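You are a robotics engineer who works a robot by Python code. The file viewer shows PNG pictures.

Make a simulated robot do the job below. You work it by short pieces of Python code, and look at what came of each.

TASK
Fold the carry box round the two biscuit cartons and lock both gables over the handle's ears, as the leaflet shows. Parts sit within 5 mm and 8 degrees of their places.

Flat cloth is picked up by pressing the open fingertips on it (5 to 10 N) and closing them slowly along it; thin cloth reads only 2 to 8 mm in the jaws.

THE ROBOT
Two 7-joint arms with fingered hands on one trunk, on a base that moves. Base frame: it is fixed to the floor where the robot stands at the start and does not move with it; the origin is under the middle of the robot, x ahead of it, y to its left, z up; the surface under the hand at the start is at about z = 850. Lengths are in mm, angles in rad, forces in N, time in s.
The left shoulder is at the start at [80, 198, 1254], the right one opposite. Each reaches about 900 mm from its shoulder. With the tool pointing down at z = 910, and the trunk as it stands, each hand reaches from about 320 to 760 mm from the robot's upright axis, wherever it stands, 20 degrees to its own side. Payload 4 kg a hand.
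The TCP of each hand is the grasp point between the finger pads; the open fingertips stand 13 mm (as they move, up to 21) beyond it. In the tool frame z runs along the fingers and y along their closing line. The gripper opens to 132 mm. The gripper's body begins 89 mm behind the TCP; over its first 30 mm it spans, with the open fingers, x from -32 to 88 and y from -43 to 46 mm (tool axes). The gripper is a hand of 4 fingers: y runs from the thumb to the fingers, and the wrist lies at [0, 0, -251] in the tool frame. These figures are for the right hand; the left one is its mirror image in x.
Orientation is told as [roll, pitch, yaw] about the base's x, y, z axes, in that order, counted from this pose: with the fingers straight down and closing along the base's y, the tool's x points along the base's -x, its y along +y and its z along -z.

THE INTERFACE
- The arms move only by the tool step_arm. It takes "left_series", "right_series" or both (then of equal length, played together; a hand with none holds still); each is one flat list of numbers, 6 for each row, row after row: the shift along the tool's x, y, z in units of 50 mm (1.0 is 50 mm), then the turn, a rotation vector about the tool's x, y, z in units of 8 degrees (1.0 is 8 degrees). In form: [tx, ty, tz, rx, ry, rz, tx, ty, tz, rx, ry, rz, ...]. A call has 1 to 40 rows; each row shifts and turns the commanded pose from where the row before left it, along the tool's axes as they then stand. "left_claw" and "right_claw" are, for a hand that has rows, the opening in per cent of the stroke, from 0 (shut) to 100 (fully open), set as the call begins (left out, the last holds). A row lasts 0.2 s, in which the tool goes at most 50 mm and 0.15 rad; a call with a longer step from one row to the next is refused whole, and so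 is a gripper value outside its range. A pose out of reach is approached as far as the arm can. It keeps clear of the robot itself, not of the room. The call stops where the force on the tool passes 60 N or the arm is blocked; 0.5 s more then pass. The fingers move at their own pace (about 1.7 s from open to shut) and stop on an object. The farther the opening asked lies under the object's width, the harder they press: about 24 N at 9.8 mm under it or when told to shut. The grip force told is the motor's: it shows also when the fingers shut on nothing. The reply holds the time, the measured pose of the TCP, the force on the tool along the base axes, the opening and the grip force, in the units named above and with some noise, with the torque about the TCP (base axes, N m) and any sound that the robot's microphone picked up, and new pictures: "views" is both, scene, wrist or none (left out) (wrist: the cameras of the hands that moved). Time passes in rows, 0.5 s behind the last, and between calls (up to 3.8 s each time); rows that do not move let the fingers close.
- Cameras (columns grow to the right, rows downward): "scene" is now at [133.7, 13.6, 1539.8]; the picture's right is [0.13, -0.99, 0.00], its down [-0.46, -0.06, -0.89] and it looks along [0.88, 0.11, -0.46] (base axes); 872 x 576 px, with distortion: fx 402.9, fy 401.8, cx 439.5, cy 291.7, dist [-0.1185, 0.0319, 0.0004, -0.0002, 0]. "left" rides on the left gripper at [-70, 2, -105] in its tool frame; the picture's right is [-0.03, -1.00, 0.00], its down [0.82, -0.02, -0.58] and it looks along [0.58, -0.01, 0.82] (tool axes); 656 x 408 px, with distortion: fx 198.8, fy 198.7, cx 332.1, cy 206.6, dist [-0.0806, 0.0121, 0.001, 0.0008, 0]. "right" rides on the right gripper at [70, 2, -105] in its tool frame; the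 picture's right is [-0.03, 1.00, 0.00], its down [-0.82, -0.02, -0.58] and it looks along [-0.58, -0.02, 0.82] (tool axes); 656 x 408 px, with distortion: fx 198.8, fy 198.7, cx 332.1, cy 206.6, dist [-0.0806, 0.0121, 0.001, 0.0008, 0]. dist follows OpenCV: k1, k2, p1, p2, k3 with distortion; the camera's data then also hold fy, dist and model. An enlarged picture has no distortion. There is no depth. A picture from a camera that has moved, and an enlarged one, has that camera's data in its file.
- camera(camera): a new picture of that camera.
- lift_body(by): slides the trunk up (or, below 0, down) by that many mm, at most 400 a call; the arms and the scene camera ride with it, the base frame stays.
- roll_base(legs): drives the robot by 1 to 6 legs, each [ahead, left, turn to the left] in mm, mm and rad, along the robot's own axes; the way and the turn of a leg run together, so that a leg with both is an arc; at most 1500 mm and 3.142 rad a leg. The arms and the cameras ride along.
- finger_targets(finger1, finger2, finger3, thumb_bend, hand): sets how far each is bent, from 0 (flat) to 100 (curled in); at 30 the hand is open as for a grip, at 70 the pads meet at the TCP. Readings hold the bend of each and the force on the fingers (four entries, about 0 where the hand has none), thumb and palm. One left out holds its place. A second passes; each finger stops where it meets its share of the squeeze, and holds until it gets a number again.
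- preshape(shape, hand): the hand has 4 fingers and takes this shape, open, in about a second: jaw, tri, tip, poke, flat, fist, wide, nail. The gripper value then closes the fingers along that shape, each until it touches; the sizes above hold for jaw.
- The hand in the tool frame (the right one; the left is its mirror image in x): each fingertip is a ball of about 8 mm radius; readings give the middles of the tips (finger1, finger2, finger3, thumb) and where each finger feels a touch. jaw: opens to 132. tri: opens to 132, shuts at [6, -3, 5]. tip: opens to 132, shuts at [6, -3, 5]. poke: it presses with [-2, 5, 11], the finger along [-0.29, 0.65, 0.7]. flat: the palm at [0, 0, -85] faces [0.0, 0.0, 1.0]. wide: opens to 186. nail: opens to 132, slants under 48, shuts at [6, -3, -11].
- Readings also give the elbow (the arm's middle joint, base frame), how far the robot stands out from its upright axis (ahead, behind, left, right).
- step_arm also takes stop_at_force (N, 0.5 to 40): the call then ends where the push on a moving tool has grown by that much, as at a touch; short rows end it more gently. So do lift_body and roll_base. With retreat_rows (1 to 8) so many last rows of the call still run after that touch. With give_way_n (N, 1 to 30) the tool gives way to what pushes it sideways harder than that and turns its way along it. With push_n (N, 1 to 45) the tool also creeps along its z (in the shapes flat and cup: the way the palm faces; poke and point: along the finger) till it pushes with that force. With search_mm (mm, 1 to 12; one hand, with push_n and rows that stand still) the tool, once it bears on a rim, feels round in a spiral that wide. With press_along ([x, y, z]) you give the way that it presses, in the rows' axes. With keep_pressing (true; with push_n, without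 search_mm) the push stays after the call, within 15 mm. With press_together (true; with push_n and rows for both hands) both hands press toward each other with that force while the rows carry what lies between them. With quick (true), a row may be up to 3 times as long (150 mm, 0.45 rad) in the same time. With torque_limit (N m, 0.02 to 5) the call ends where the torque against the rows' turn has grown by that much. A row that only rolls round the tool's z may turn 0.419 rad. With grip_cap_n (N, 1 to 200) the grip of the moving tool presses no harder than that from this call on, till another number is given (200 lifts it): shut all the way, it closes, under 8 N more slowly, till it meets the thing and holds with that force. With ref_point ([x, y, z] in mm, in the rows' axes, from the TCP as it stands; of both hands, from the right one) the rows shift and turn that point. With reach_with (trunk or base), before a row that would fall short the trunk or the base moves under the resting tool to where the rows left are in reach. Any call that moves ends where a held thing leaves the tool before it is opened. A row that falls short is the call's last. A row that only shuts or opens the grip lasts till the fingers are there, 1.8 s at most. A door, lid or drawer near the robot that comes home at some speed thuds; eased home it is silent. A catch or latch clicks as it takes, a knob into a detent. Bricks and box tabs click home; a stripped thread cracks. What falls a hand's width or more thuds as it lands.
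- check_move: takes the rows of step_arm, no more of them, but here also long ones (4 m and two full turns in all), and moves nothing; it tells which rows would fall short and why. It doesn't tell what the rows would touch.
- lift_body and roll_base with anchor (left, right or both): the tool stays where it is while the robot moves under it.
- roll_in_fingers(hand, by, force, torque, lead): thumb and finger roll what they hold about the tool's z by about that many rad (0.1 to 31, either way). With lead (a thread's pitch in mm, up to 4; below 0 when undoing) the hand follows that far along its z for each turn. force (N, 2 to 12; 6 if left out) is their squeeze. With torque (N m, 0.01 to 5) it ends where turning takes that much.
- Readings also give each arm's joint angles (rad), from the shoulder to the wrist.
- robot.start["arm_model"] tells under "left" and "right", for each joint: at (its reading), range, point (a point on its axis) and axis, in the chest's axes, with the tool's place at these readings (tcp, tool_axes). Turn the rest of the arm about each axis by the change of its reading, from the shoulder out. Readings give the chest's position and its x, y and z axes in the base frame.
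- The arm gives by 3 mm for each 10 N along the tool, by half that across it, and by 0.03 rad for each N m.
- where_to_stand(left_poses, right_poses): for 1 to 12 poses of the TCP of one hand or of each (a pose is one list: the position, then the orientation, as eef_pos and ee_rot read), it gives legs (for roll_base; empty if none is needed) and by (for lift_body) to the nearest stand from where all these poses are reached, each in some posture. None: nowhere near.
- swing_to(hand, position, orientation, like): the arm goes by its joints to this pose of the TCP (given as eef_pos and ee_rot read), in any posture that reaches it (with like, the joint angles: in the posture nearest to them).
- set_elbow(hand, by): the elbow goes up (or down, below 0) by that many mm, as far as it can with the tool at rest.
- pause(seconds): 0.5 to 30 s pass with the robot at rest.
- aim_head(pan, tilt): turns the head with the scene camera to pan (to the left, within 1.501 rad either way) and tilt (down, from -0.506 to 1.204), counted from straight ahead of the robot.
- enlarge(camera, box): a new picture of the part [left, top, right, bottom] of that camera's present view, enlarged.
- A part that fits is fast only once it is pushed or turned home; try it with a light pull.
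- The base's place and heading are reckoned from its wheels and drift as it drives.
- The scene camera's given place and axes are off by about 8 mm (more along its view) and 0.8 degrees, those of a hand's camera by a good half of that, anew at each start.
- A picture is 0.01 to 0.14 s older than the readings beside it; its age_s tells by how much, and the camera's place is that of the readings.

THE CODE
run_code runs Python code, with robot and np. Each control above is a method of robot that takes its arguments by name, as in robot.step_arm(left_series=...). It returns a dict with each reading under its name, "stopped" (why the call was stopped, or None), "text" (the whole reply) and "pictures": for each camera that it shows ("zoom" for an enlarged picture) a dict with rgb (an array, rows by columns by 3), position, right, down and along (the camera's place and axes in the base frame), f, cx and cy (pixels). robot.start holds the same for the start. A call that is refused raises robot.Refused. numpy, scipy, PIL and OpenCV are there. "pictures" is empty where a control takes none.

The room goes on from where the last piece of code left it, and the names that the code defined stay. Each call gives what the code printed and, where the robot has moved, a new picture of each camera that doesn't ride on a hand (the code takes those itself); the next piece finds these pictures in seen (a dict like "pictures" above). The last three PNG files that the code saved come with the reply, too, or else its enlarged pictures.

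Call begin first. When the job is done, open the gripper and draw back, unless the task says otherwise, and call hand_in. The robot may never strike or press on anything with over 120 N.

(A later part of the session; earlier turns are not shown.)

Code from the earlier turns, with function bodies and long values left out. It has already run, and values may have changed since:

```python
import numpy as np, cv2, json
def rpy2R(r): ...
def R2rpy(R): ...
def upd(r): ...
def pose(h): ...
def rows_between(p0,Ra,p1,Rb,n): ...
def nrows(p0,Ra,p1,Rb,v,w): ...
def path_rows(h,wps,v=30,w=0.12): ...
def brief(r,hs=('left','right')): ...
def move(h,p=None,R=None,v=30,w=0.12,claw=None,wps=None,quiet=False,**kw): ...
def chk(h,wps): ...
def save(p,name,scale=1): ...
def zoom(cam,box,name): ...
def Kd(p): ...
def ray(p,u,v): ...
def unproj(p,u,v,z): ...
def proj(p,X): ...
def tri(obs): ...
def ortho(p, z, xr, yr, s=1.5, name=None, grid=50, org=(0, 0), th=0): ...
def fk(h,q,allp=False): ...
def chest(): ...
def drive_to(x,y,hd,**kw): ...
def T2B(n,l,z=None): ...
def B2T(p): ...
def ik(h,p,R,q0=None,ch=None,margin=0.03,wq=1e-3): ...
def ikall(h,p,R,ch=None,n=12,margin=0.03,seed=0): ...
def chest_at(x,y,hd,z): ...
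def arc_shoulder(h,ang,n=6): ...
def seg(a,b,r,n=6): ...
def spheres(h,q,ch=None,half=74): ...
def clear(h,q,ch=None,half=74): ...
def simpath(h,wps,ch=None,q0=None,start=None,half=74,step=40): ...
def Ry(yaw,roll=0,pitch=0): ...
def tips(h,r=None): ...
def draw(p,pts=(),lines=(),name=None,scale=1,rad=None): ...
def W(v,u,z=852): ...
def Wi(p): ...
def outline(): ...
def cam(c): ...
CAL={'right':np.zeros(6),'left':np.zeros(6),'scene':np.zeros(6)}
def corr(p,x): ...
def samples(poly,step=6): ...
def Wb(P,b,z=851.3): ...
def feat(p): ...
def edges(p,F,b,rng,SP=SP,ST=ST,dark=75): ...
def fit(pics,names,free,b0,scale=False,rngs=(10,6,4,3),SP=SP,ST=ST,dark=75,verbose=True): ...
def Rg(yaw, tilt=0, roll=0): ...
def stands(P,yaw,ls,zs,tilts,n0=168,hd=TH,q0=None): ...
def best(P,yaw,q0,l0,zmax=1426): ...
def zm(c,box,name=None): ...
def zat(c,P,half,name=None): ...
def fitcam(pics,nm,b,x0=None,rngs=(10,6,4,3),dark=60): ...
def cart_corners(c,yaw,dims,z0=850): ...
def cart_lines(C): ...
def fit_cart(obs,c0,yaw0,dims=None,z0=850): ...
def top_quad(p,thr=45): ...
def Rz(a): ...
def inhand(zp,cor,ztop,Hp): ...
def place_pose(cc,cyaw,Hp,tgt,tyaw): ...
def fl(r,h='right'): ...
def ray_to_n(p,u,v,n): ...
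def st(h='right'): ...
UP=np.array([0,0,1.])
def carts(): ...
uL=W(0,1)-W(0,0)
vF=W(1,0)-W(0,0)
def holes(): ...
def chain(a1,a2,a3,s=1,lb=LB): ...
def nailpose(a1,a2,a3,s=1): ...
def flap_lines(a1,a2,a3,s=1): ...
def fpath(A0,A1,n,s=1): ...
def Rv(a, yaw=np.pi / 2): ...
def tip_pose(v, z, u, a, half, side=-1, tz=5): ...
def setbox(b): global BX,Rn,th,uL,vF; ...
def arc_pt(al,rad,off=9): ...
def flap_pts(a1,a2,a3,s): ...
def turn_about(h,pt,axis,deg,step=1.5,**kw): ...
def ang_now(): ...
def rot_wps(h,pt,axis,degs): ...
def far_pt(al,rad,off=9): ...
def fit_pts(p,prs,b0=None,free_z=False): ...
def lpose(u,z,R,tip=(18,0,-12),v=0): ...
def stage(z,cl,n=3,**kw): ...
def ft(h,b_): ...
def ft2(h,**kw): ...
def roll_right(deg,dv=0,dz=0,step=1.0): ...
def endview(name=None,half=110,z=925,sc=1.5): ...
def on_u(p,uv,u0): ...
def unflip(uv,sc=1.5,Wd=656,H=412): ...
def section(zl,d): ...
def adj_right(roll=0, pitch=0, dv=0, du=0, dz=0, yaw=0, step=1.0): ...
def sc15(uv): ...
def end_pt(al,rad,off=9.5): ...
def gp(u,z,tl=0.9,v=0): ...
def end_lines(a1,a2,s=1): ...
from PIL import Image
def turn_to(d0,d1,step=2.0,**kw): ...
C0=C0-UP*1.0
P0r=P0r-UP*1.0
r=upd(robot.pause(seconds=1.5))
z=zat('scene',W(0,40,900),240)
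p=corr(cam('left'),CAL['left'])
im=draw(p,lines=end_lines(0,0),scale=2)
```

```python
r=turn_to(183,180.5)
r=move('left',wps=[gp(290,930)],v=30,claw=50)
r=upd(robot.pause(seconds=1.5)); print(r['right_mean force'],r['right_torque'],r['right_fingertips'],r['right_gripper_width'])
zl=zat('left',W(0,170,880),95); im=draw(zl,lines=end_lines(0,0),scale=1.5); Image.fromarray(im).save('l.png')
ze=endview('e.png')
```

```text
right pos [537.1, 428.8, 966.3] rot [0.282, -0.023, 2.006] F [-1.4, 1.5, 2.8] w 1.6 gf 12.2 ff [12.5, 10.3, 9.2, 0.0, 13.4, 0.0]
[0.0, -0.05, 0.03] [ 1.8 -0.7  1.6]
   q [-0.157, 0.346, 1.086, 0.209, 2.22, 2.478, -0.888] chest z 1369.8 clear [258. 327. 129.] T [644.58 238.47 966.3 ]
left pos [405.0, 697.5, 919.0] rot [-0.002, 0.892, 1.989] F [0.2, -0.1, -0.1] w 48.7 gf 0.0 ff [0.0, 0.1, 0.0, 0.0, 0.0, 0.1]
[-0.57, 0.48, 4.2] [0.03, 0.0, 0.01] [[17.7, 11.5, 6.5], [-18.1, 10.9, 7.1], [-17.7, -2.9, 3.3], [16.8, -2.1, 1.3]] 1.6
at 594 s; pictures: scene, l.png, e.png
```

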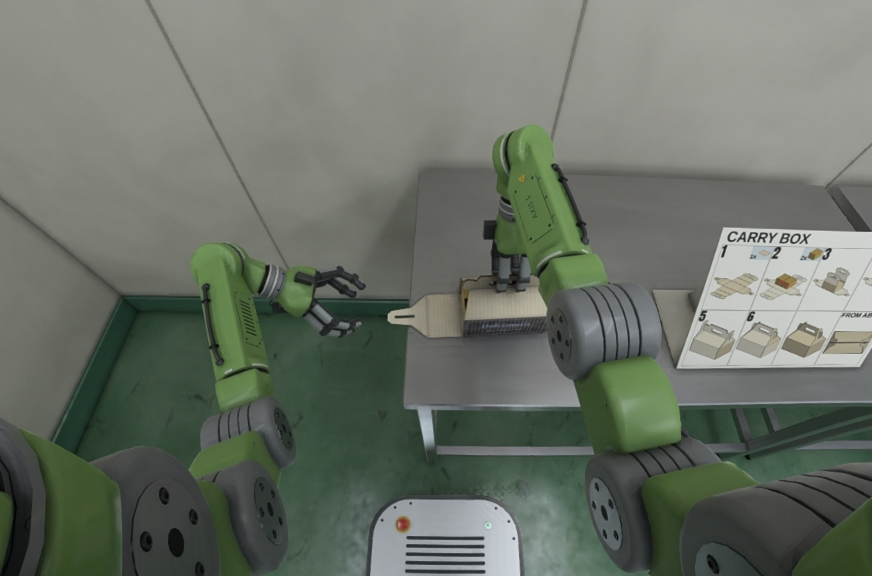

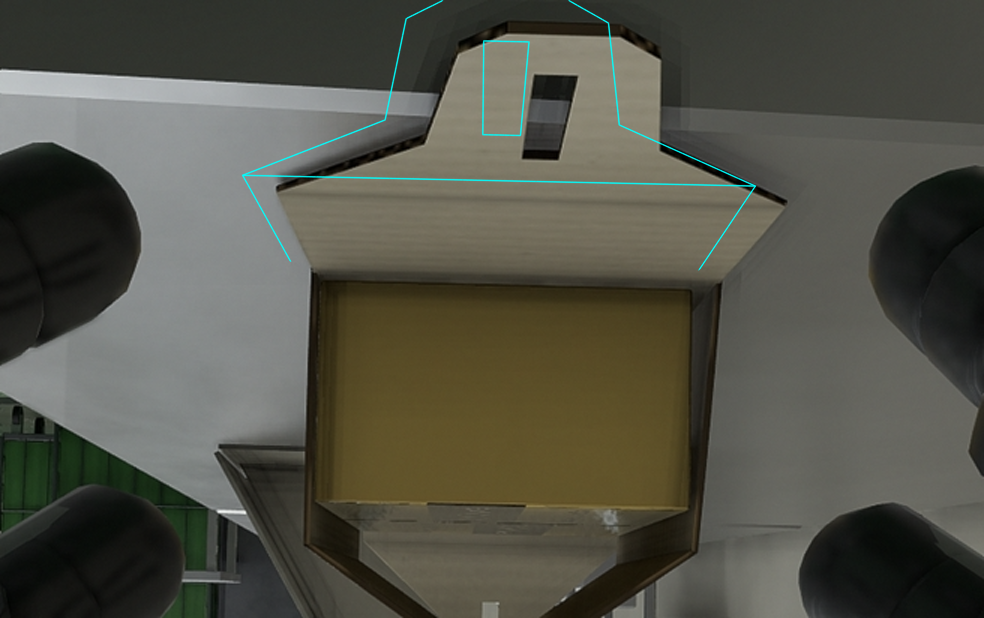

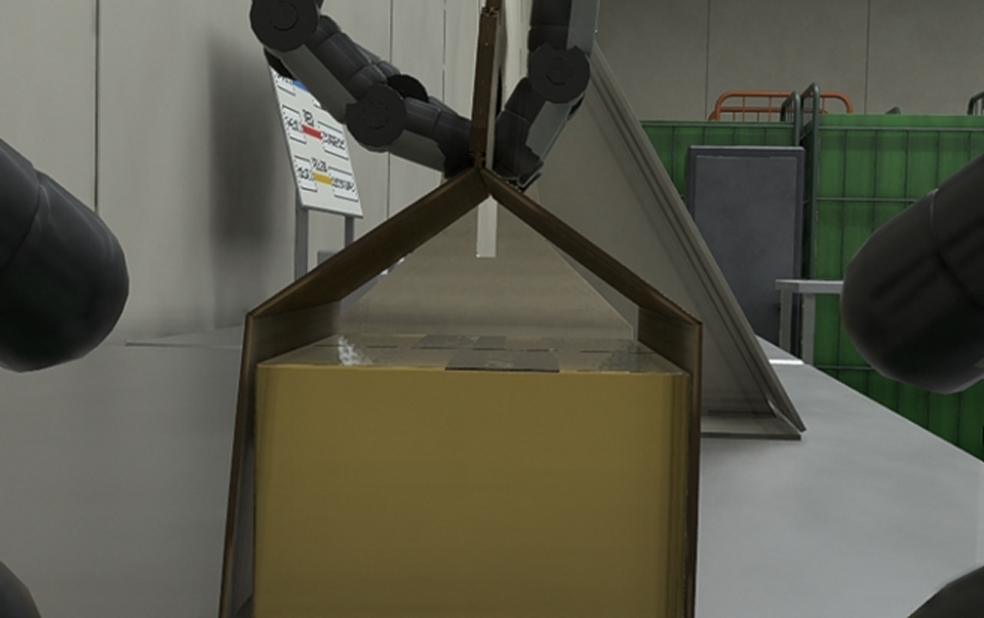

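```python
s=lambda x,y:((x+0.5)/1.5-0.5,(y+0.5)/1.5-0.5)
prs=[((-52.9,158.1,852),s(277,190)),((52.9,158.1,852),s(787,205)),((-21.2,192.4,852),s(425,143)),((21.2,192.4,852),s(660,151)),((-15.1,235.7,852),s(457,53)),((15.1,235.7,852),s(661,58)),((-8,243.8,852),s(507,34)),((8,243.8,852),s(620,36)),((-52.9,86.6,852),s(312,270)),((52.9,86.6,852),s(722,283))]
x=fit_pts(zl,prs,free_z=True)
setbox(x[:3]); ZH=852+x[3]-1; print(ZH)
im=draw(zl,lines=end_lines(0,0),scale=1.5); Image.fromarray(im).save('l.png')
for nm,(a,b) in dict(farTop=(247,314),nearTop=(702,320),ridge=(482,168),earTop=(491,8),earBot=(479,158)).items():
    H,Wd=ze['rgb'].shape[:2]; px,py=s(a,b); uv=(Wd-1-px,H-1-py)
    print(nm, on_u(ze,uv,85.6 if nm.startswith('ear') else 85.6))
```

```text
fit [537.57 419.98   0.41   0.31] th 0.4121 res 4.5
851.3117137231267
farTop [ 47.58 922.15]
nearTop [-54.2  922.78]
ridge [ -4.53 955.63]
earTop [ -5.88 990.82]
earBot [ -3.83 957.83]
at 594 s; pictures: l.png
```

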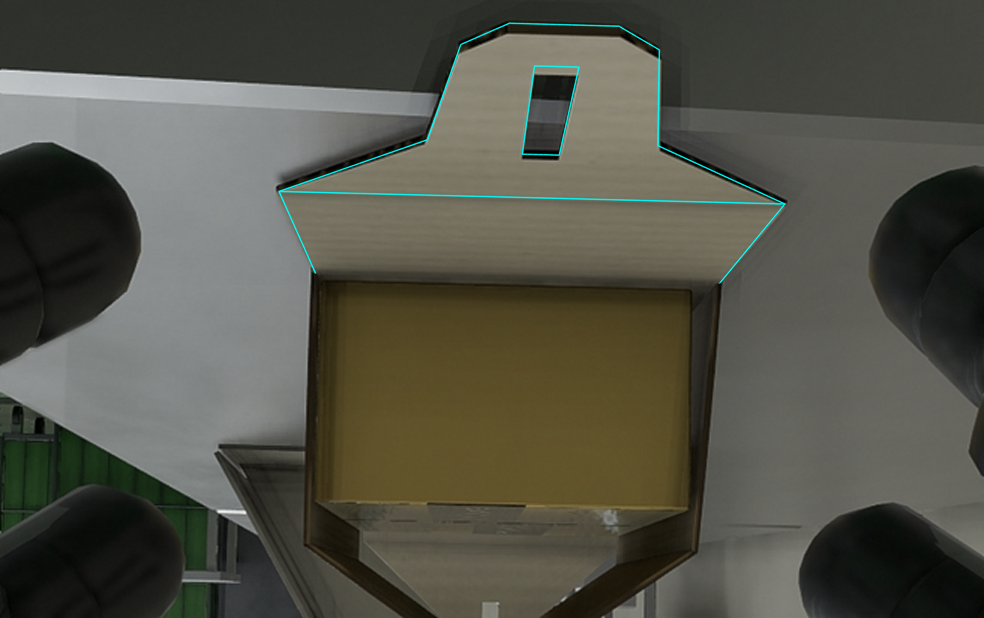

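```python
ZH=850
r=adj_right(dv=4,roll=-2)
r=move('left',wps=[gp(224,915)],v=25)
ze=endview('e.png',half=125,z=920)
```

```text
R [  6.08   7.84 966.5 ] [0.313, -0.022, 2.004] w 1.0 F(v,u,z) [-0.84  0.44  1.85] T [-0.02 -0.02 -0.02] [[-6.5, -10.1, 963.5], [-6.9, 25.7, 963.5], [7.4, 25.7, 962.9], [7.5, -9.2, 963.7]]
left pos [442.0, 639.9, 904.9] rot [0.009, 0.898, 1.993] F [0.1, 0.2, 0.1] w 65.6 gf 0.1 ff [0.1, 0.1, 0.0, 0.1, 0.0, 0.1]
at 598 s; pictures: scene, e.png
```

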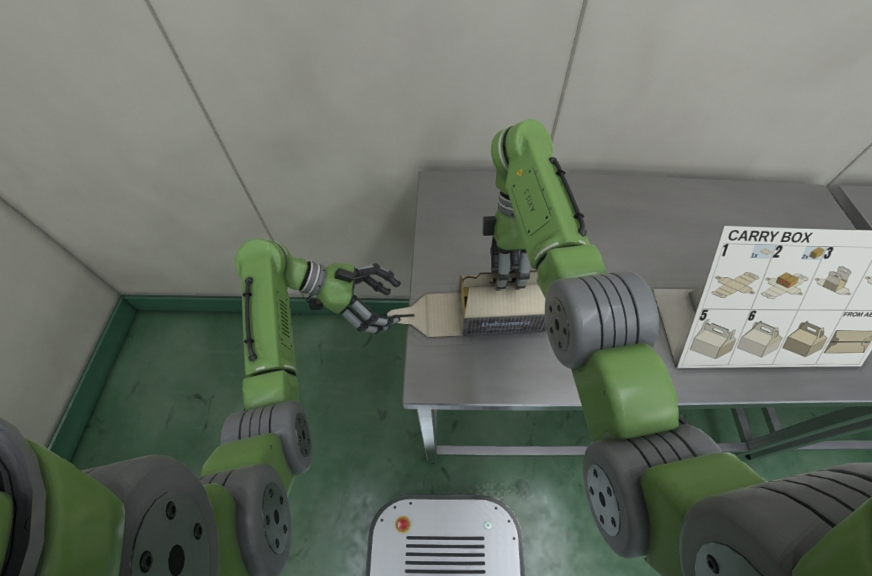

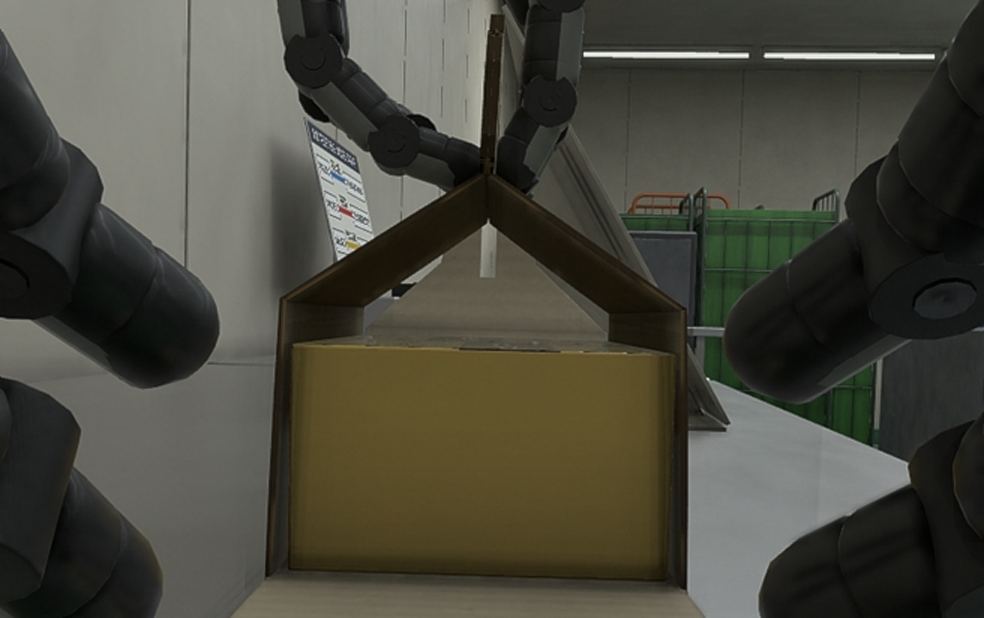

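```python
o=section(ze,dict(bf=(265,577),bn=(687,589),wf=(280,298),wn=(686,309),ridge=(488,173),eart=(495,34),top=(497,15),cf=(292,345),cn=(672,354),cbf=(288,568),cbn=(668,580)))
r=move('left',wps=[gp(226,880),gp(226,828)],v=15,stop_at_force=3)
z=zat('scene',W(0,200,850),110,'s.png')
print(np.round([Wi(t) for t in tips('left')],1))
```

```text
{'bf': [55.1, 848.7], 'bn': [-53.8, 848.6], 'wf': [52.2, 920.8], 'wn': [-51.1, 920.4], 'ridge': [-0.0, 955.2], 'eart': [-1.0, 989.6], 'top': [-1.3, 1000.9], 'cf': [49.8, 908.8], 'cn': [-48.7, 908.8], 'cbf': [50.0, 850.2], 'cbn': [-49.6, 849.8]}
base width 109.0 roll 0.0 deg (far side up) {'bf': (54.5, 0.0), 'bn': (-54.5, -0.0), 'wf': (51.6, 72.2), 'wn': (-51.7, 71.9), 'ridge': (-0.6, 106.5), 'eart': (-1.6, 141.0), 'top': (-1.9, 152.3), 'cf': (49.1, 60.1), 'cn': (-49.3, 60.2), 'cbf': (49.3, 1.5), 'cbn': (-50.2, 1.2)}
left pos [441.4, 640.5, 816.9] rot [-0.005, 0.907, 1.981] F [-0.5, -0.6, -0.3] w 65.6 gf 0.0 ff [0.1, 0.0, 0.1, 0.0, 0.0, 0.0]
[[-40.  246.8 799.6]
 [-40.7 225.3 828.2]
 [ 40.3 225.1 828.5]
 [ 41.6 248.9 799.9]]
at 602 s; pictures: scene, s.png
```

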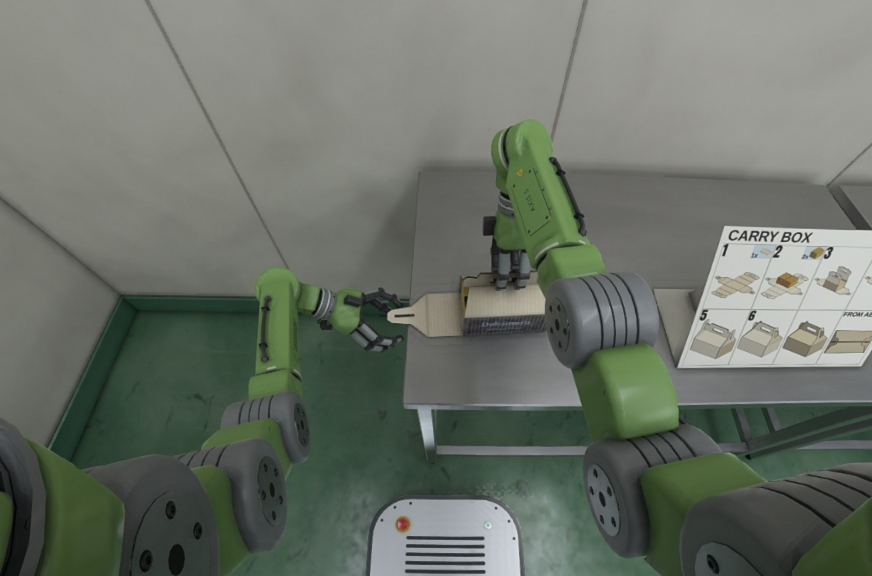

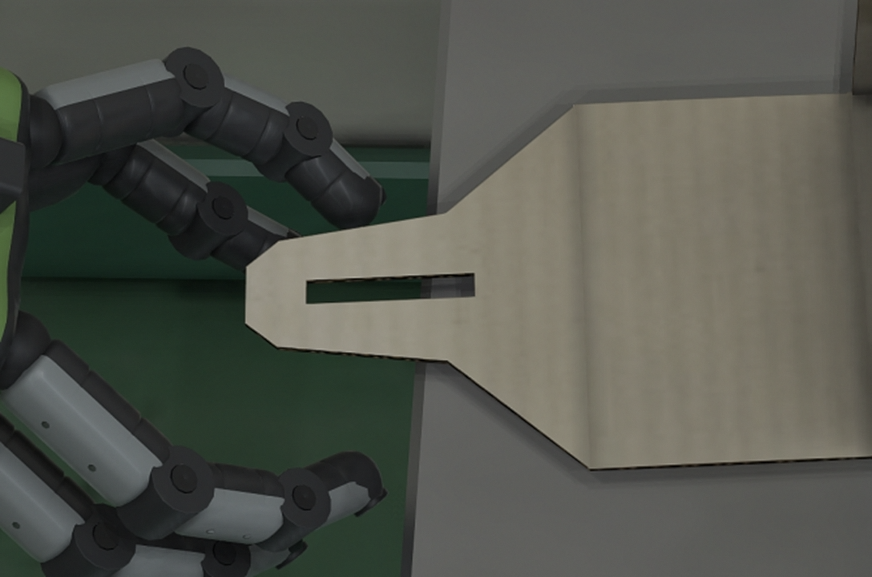

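```python
r=upd(robot.step_arm(left_series=[0]*6*6,left_claw=6)); brief(r,('left',))
print(np.round([Wi(t) for t in tips('left')],1))
r=move('left',wps=[gp(*end_pt(a,134)) for a in (0,5,10,15,20,25,30,35,40,45,50,55,60,65,70)],v=20,stop_at_force=4)
brief(r,('right',))
z=zat('scene',W(0,100,930),140); draw(z,lines=end_lines(65,78),name='s.png',scale=1.3)
zl=zat('left',W(0,120,950),90); im=draw(zl,lines=end_lines(65,78),scale=1.5); Image.fromarray(im[::-1,::-1]).save('l.png')
```

```text
left pos [441.4, 640.3, 817.0] rot [-0.006, 0.904, 1.981] F [-0.6, -0.1, -0.9] w 6.8 gf 0.1 ff [0.0, 0.1, 0.0, 0.1, 0.0, 0.0]
[[-11.7 248.  800.7]
 [-12.  224.5 827.6]
 [ 11.7 225.3 828.2]
 [ 11.5 246.1 798.6]]
left pos [475.3, 562.2, 962.0] rot [0.003, 0.904, 1.987] F [0.4, 0.9, -0.3] w 7.1 gf 0.1 ff [0.0, 0.0, 0.3, 0.0, 0.0, 0.0]
right pos [540.1, 429.8, 966.3] rot [0.312, -0.022, 2.005] F [-0.3, -0.7, 4.2] w 1.2 gf 12.1 ff [11.3, 11.3, 11.2, 0.0, 12.3, 0.0]
at 612 s; pictures: scene, s.png, l.png
```

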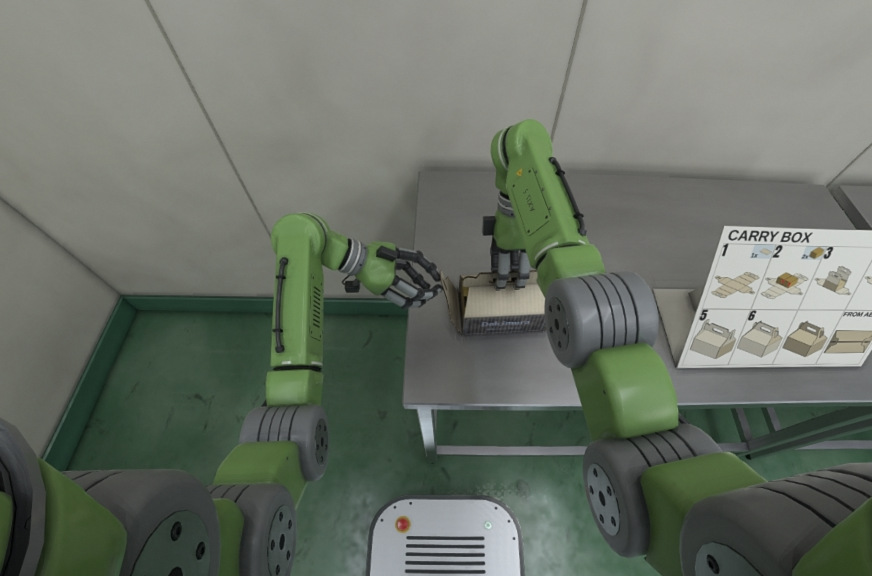

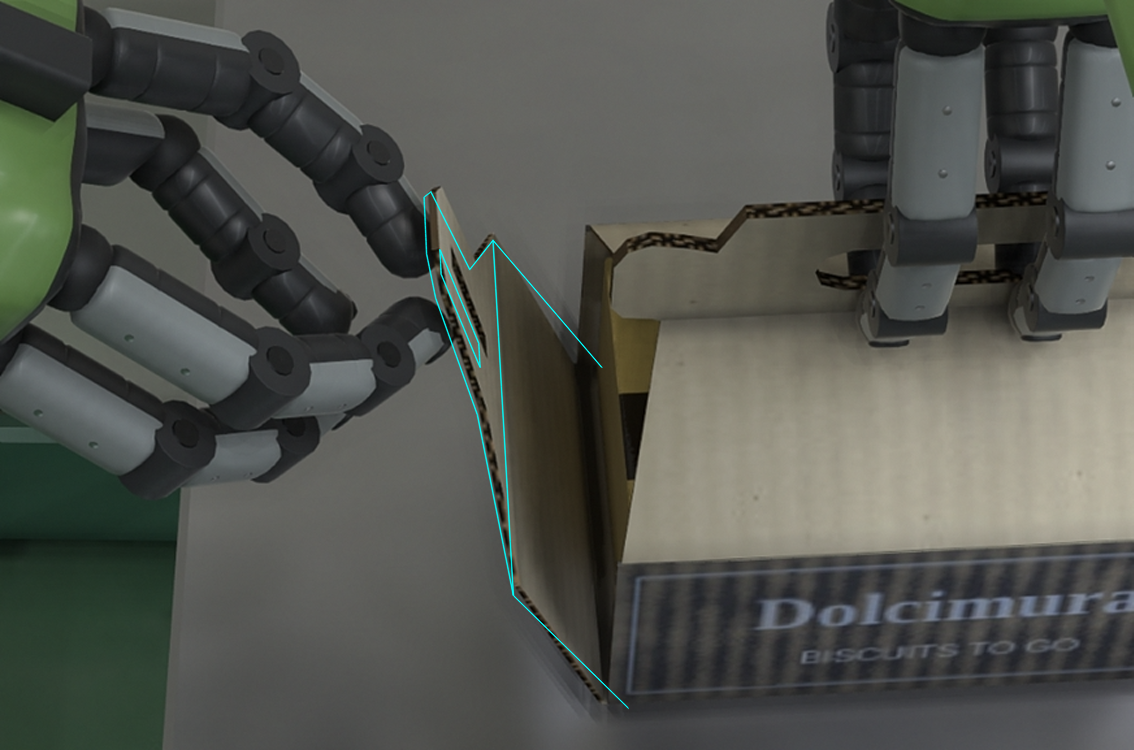

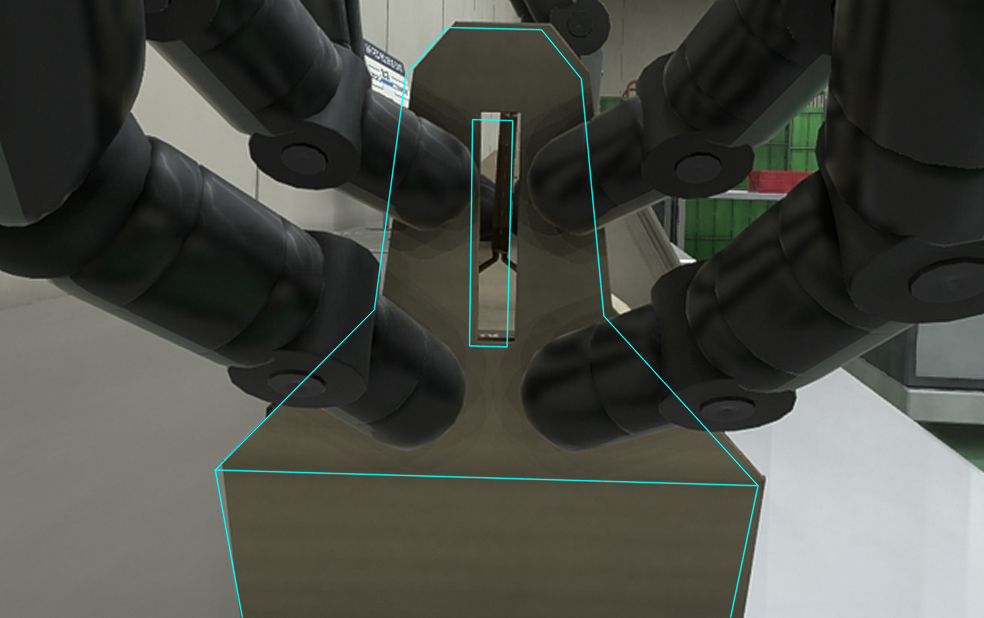

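```python
wp=[gp(*end_pt(a,rad)) for a,rad in ((72,125),(72,110),(72,95),(72,80),(74,68),(76,62),(80,62),(83,62))]
r=move('left',wps=wp,v=20,stop_at_force=4)
print(np.round([Wi(t) for t in tips('left')],1)); brief(r,('right',))
z=zat('scene',W(0,80,950),80); draw(z,name='s.png',scale=1.3)
zl=zat('left',W(0,88,970),50); im=draw(zl,scale=1.5); Image.fromarray(im[::-1,::-1]).save('l.png'); print(Wi(zl['position']))
```

```text
left pos [489.3, 529.8, 897.2] rot [0.001, 0.899, 1.982] F [-1.6, 3.0, -0.8] w 7.0 gf 0.1 ff [0.1, 0.0, 3.0, 0.1, 0.0, 0.1]
[[-12.1 127.7 881. ]
 [-12.4 104.  907.8]
 [ 11.3 104.8 908.2]
 [ 11.1 125.7 878.7]]
right pos [540.2, 429.6, 966.4] rot [0.312, -0.022, 2.005] F [-0.4, -1.9, 3.4] w 1.1 gf 12.2 ff [11.4, 11.7, 11.4, 0.0, 12.0, 0.1]
[ -3.75 249.63 913.91]
at 616 s; pictures: scene, s.png, l.png
```

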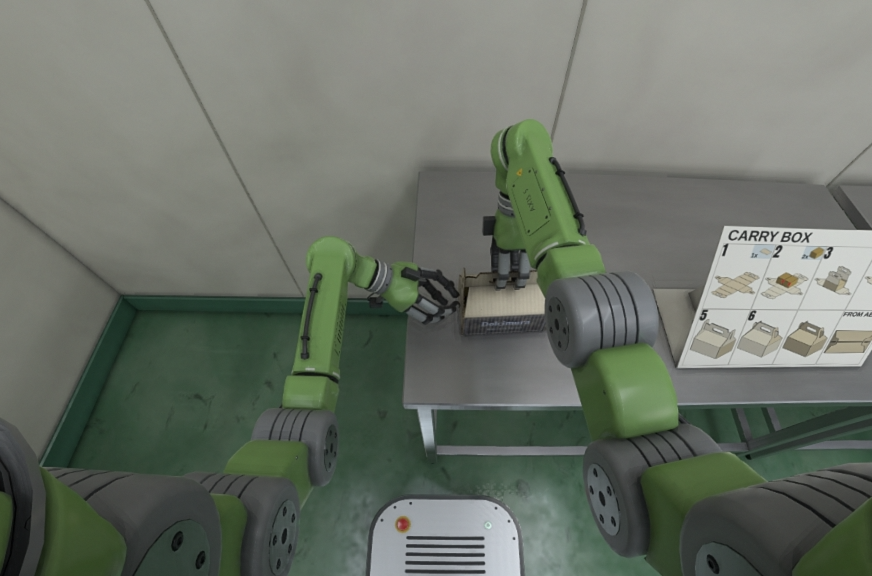

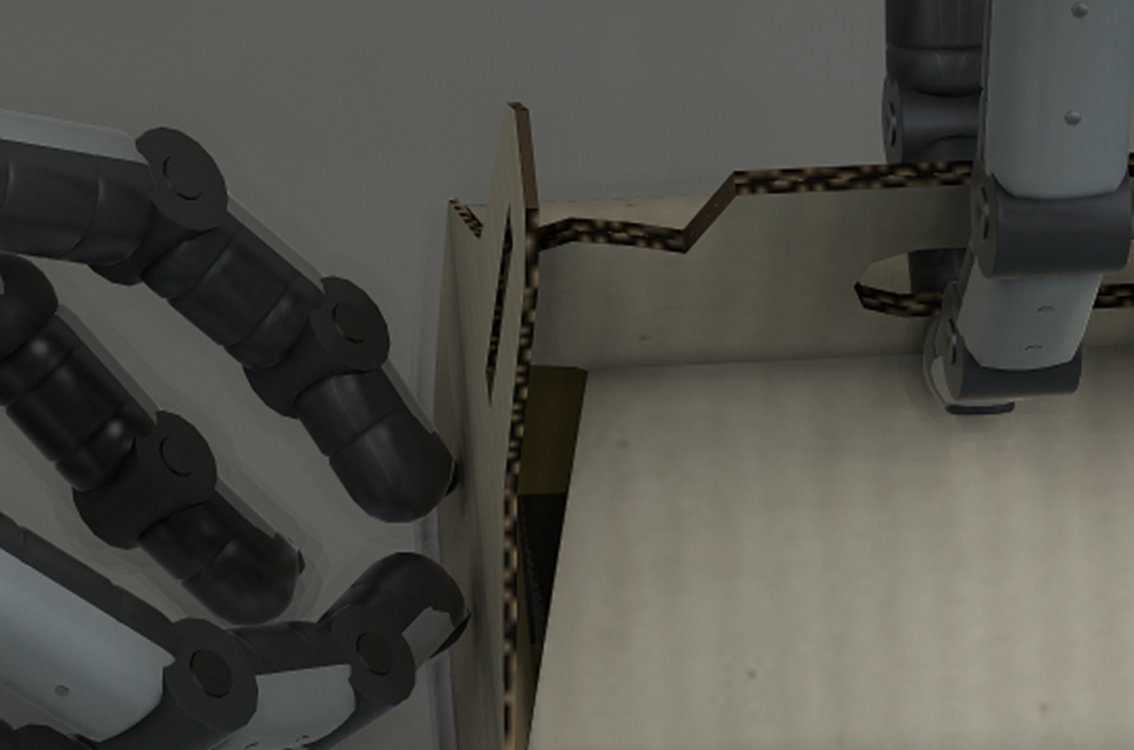

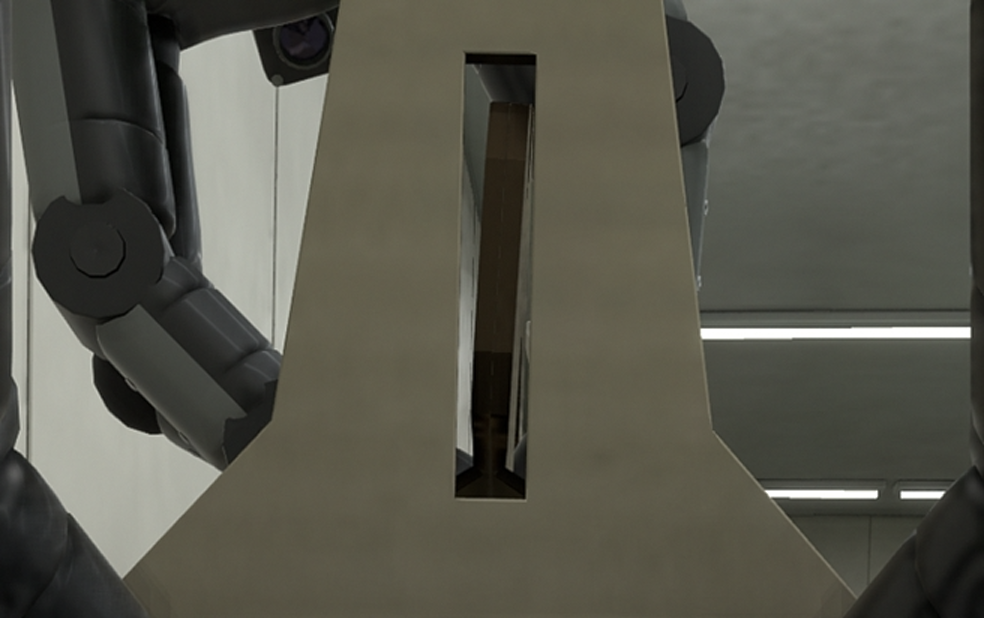

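```python
r=adj_right(roll=-1.2)
r=move('left',wps=[gp(107,908),gp(108,930),gp(106,960),gp(103,984)],v=15,stop_at_force=4)
print(np.round([Wi(t) for t in tips('left')],1))
def look(hs=80,hl=55,u=80):
    z=zat('scene',W(0,u,960),hs); draw(z,name='s.png',scale=1.3)
    zl=zat('left',W(0,85,975),hl); im=draw(zl,scale=1.5); Image.fromarray(im[::-1,::-1]).save('l.png')
look()
```

```text
R [  5.78   7.65 965.9 ] [0.332, -0.019, 2.005] w 0.6 F(v,u,z) [ 0.53 -1.54  3.96] T [-0.01  0.    0.  ] [[-6.8, -10.3, 963.2], [-7.2, 25.5, 963.1], [7.5, 25.4, 963.7], [5.9, -9.2, 962.8]]
left pos [491.2, 528.2, 975.2] rot [0.001, 0.896, 1.979] F [-0.6, 0.2, 0.9] w 6.7 gf 0.0 ff [0.0, 0.1, 0.1, 0.1, 0.0, 0.1]
[[-11.  125.5 959. ]
 [-11.3 101.8 985.7]
 [ 12.6 101.5 985.5]
 [ 12.2 123.5 956.8]]
at 622 s; pictures: scene, s.png, l.png
```

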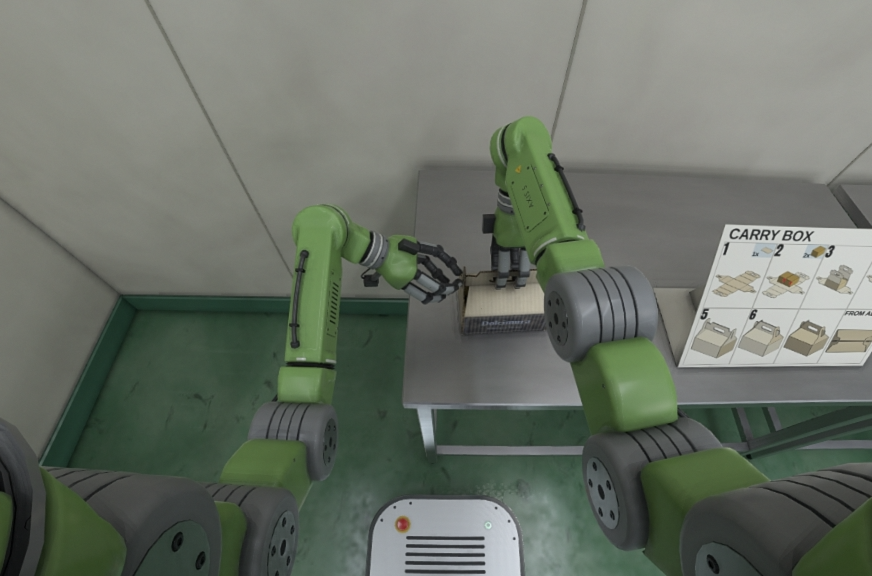

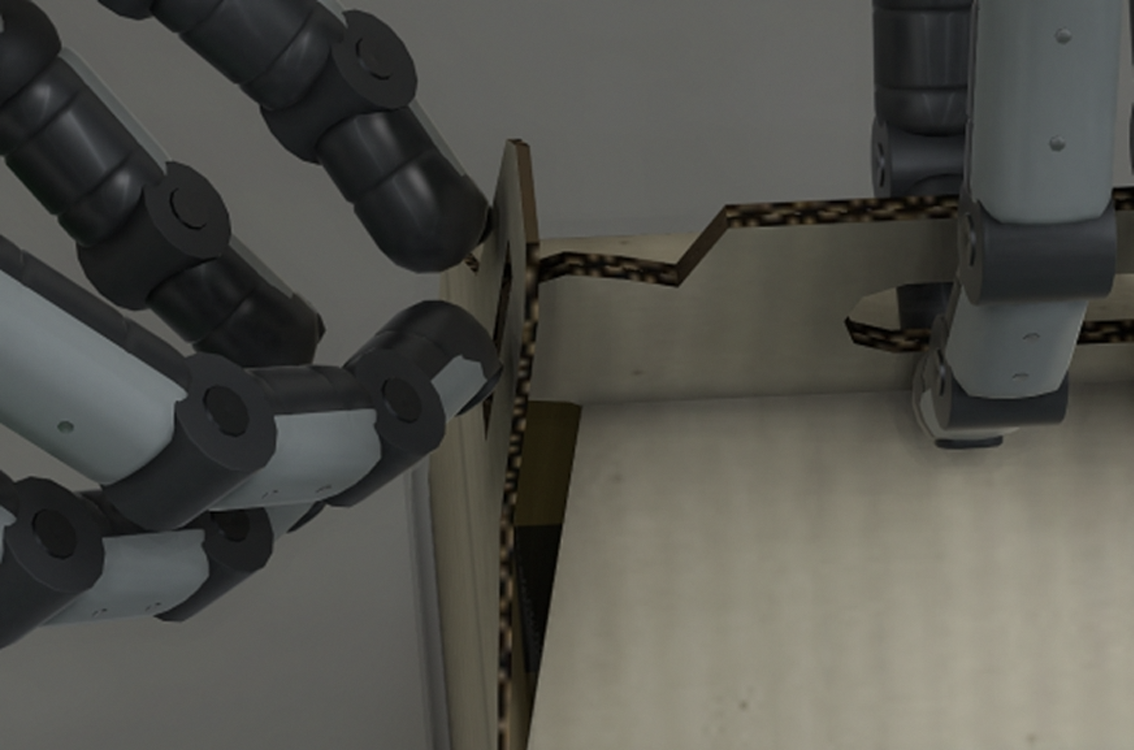

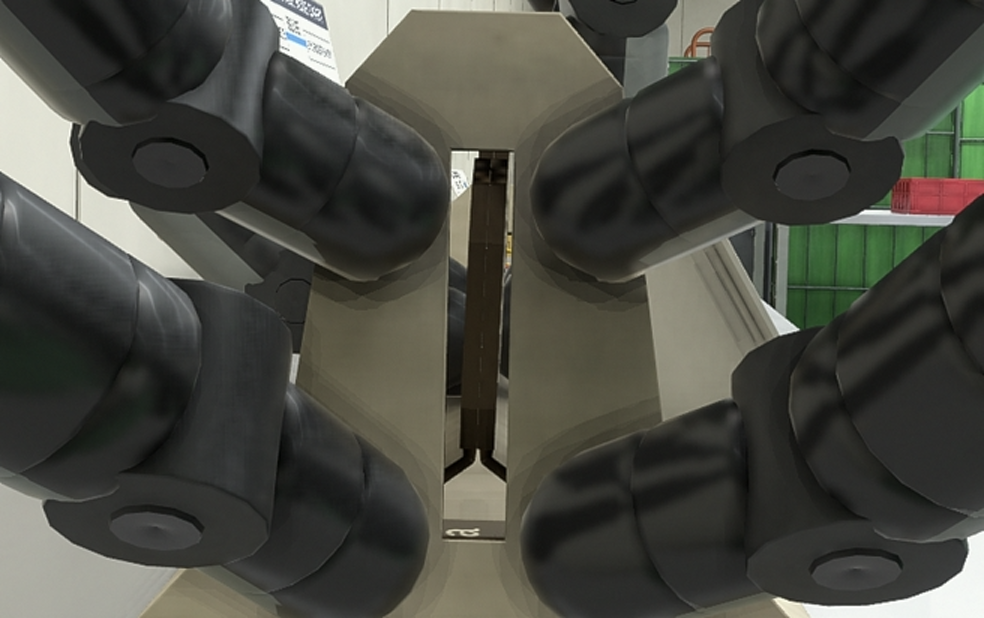

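```python
def push(u,z,F=5,v=0):
    r=move('left',wps=[gp(u,z,v=v)],v=2,stop_at_force=F,quiet=True)
    t=r['text']; print('stopped:',r['stopped']); 
    for ln in t.split('\n'):
        if any(w in ln.lower() for w in ('sound','click','heard','micro','thud')): print('>>',ln[:300])
    r2=upd(robot.pause(seconds=1)); M=np.array([vF,uL,UP])
    print('L F',M@r2['left_mean force'],r2['left_finger forces'],'R F',M@r2['right_mean force'],'tips',np.round([Wi(t) for t in tips('left')[1:3]],1).tolist())
    return r
r=push(92,985)
print(list(r.keys()))
look()
```

```text
stopped: None
L F [-0.14  0.5   0.35] [0.0, 0.5, 0.0, 0.1, 0.1, 0.0] R F [-0.12 -0.57  2.7 ] tips [[-12.0, 91.2, 983.1], [12.7, 92.0, 983.9]]
['stopped', 'text', 'time_s', 'left_eef_pos', 'left_ee_rot', 'left_wrist_force', 'left_torque', 'left_gripper_width', 'left_grasp_force', 'left_shape', 'left_bend', 'left_finger forces', 'left_fingertips', 'left_touch', 'left_joint angles', 'left_elbow', 'right_eef_pos', 'right_ee_rot', 'right_wrist_force', 'right_torque', 'right_gripper_width', 'right_grasp_force', 'right_shape', 'right_bend', 'right_finger forces', 'right_fingertips', 'right_touch', 'right_joint angles', 'right_elbow', "left joints allow a turn about the tool's z of", 'trunk travel left (down, up)', 'robot x, y, heading', 'stands out', 'chest position', 'chest axes', 'head pan, tilt', 'stops so far', 'pictures']
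at 625 s; pictures: scene, s.png, l.png
```

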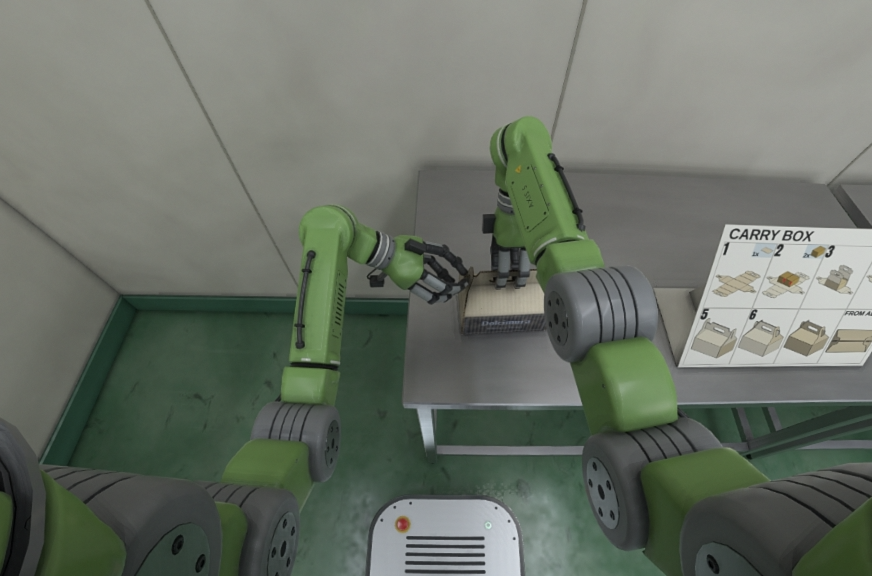

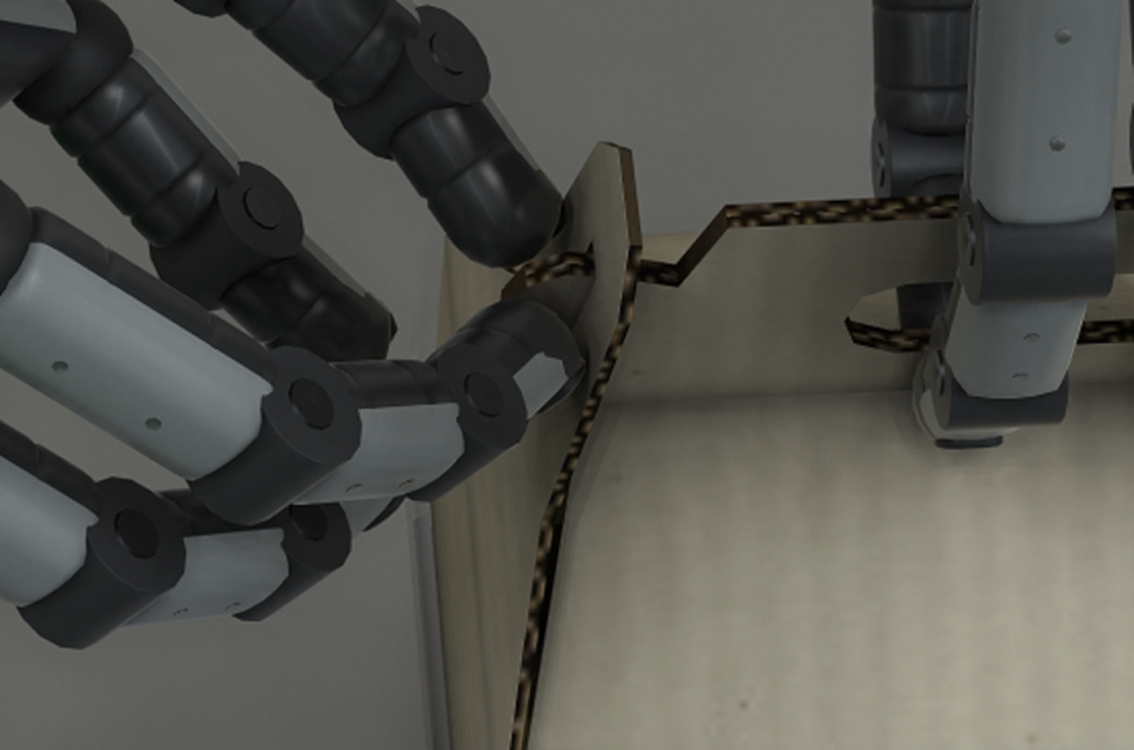

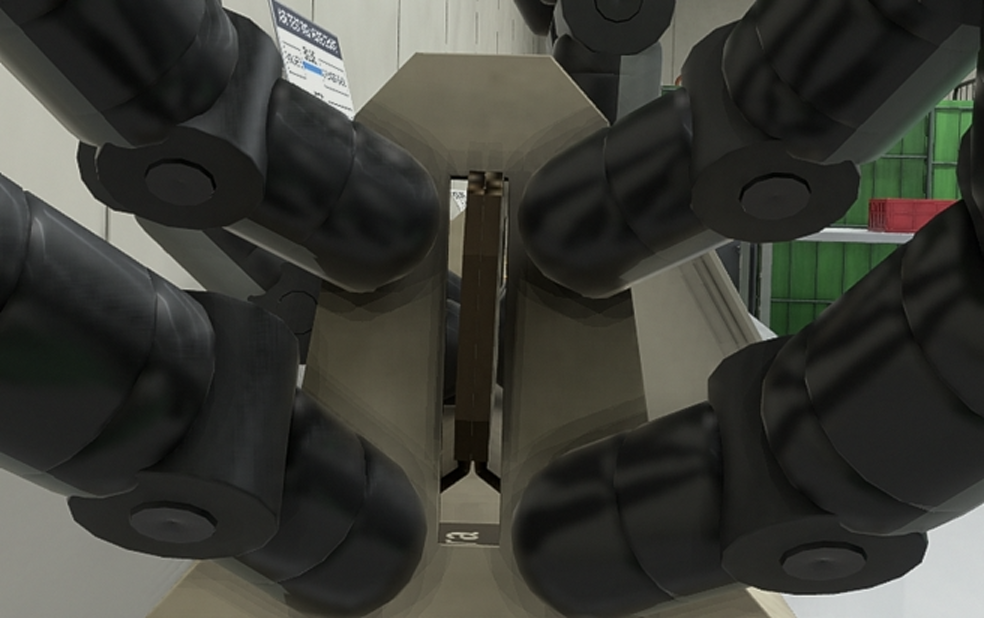

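```python
r=push(85,985,F=6)
r=push(80,984.5,F=6) if not r['stopped'] else r
print(r['text'][-900:])
look()
```

```text
stopped: None
>> heard: click, click
L F [-0.3   0.85 -0.03] [0.0, 0.7, 0.4, 0.1, 0.1, 0.0] R F [ 0.   -0.67  2.82] tips [[-12.9, 84.2, 987.0], [11.8, 85.0, 988.0]]
stopped: None
L F [-0.87  2.89  1.83] [0.0, 3.0, 0.7, 0.0, 0.0, 0.0] R F [ 0.26 -1.51  2.62] tips [[-10.0, 81.7, 984.6], [12.8, 82.1, 984.5]]
 -0.019, 2.005]
right_wrist_force: [0.6, -0.6, 3.5]
right_torque: [-0.02, -0.02, 0.03]
right_gripper_width: 0.6
right_grasp_force: 11.4
right_shape: jaw
right_bend: [67.0, 68.0, 73.0, 73.0]
right_finger forces: [11.7, 10.8, 11.5, 0.0, 12.4, 0.0]
right_fingertips: [[17.7, 11.5, 6.5], [-18.1, 10.9, 7.1], [-17.5, -3.3, 2.5], [16.9, -0.7, 2.7]]
right_touch: [[19.4, 6.1, 4.5], [-18.5, 5.9, 5.3], [-18.7, 0.7, 6.8], [16.6, 4.3, 3.4]]
right_joint angles: [-0.155, 0.459, 0.97, 0.195, 2.162, 2.553, -0.946]
right_elbow: [349.2, 308.6, 1225.7]
left joints allow a turn about the tool's z of: [0.873, -5.585]
trunk travel left (down, up): [-775.0, 65.0]
robot x, y, heading: [-14.0, 348.1, 0.356]
stands out: [693.0, 275.0, 275.0, 275.0]
chest position: [-8.3, 350.3, 1361.6]
chest axes: [[0.939, 0.3438, -0.0023], [-0.3438, 0.939, -0.0004], [0.0021, 0.0012, 1.0]]
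head pan, tilt: [0.0, 1.0]
stops so far: 1
at 629 s; pictures: scene, s.png, l.png
```

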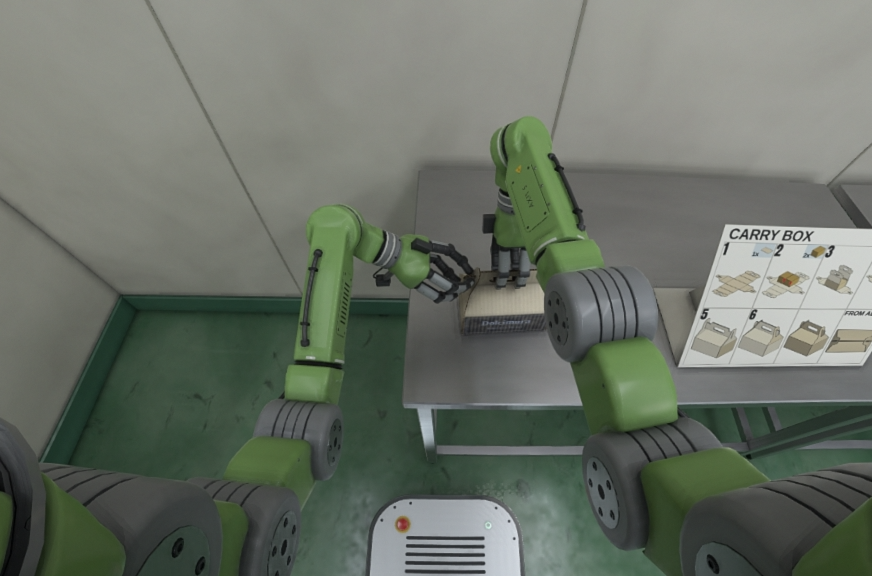

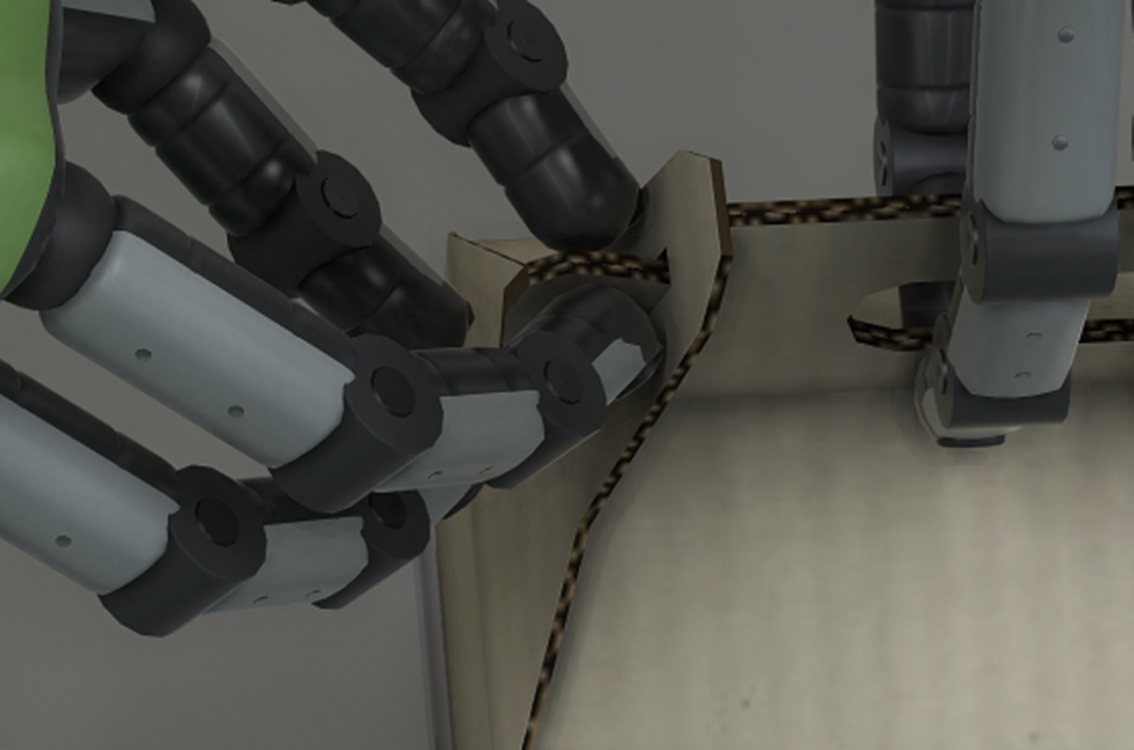

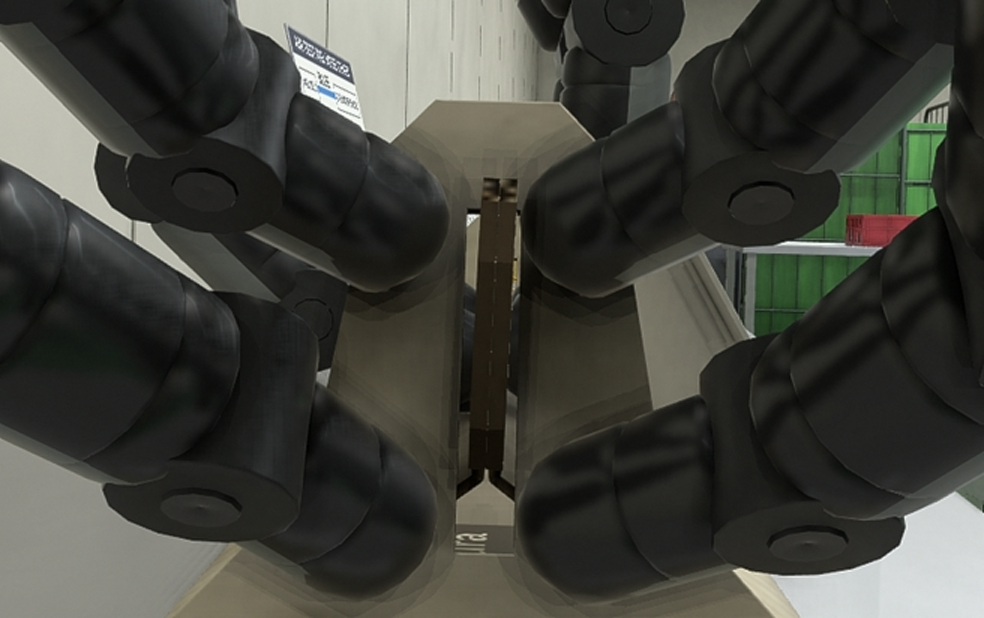

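```python
r=move('left',wps=[gp(95,988),gp(130,990),gp(200,980)],v=10); print([l for l in r['text'].split('\n') if 'heard' in l])
r=upd(robot.pause(seconds=2))
z=zat('scene',W(0,70,930),110); draw(z,name='s.png',scale=1.3)
ze=endview('e.png',half=130,z=930)
```

```text
left pos [453.1, 615.0, 968.8] rot [0.006, 0.905, 1.989] F [0.1, 0.1, 0.5] w 7.0 gf 0.1 ff [0.0, 0.0, 0.1, 0.0, 0.0, 0.0]
[]
at 635 s; pictures: scene, s.png, e.png
```

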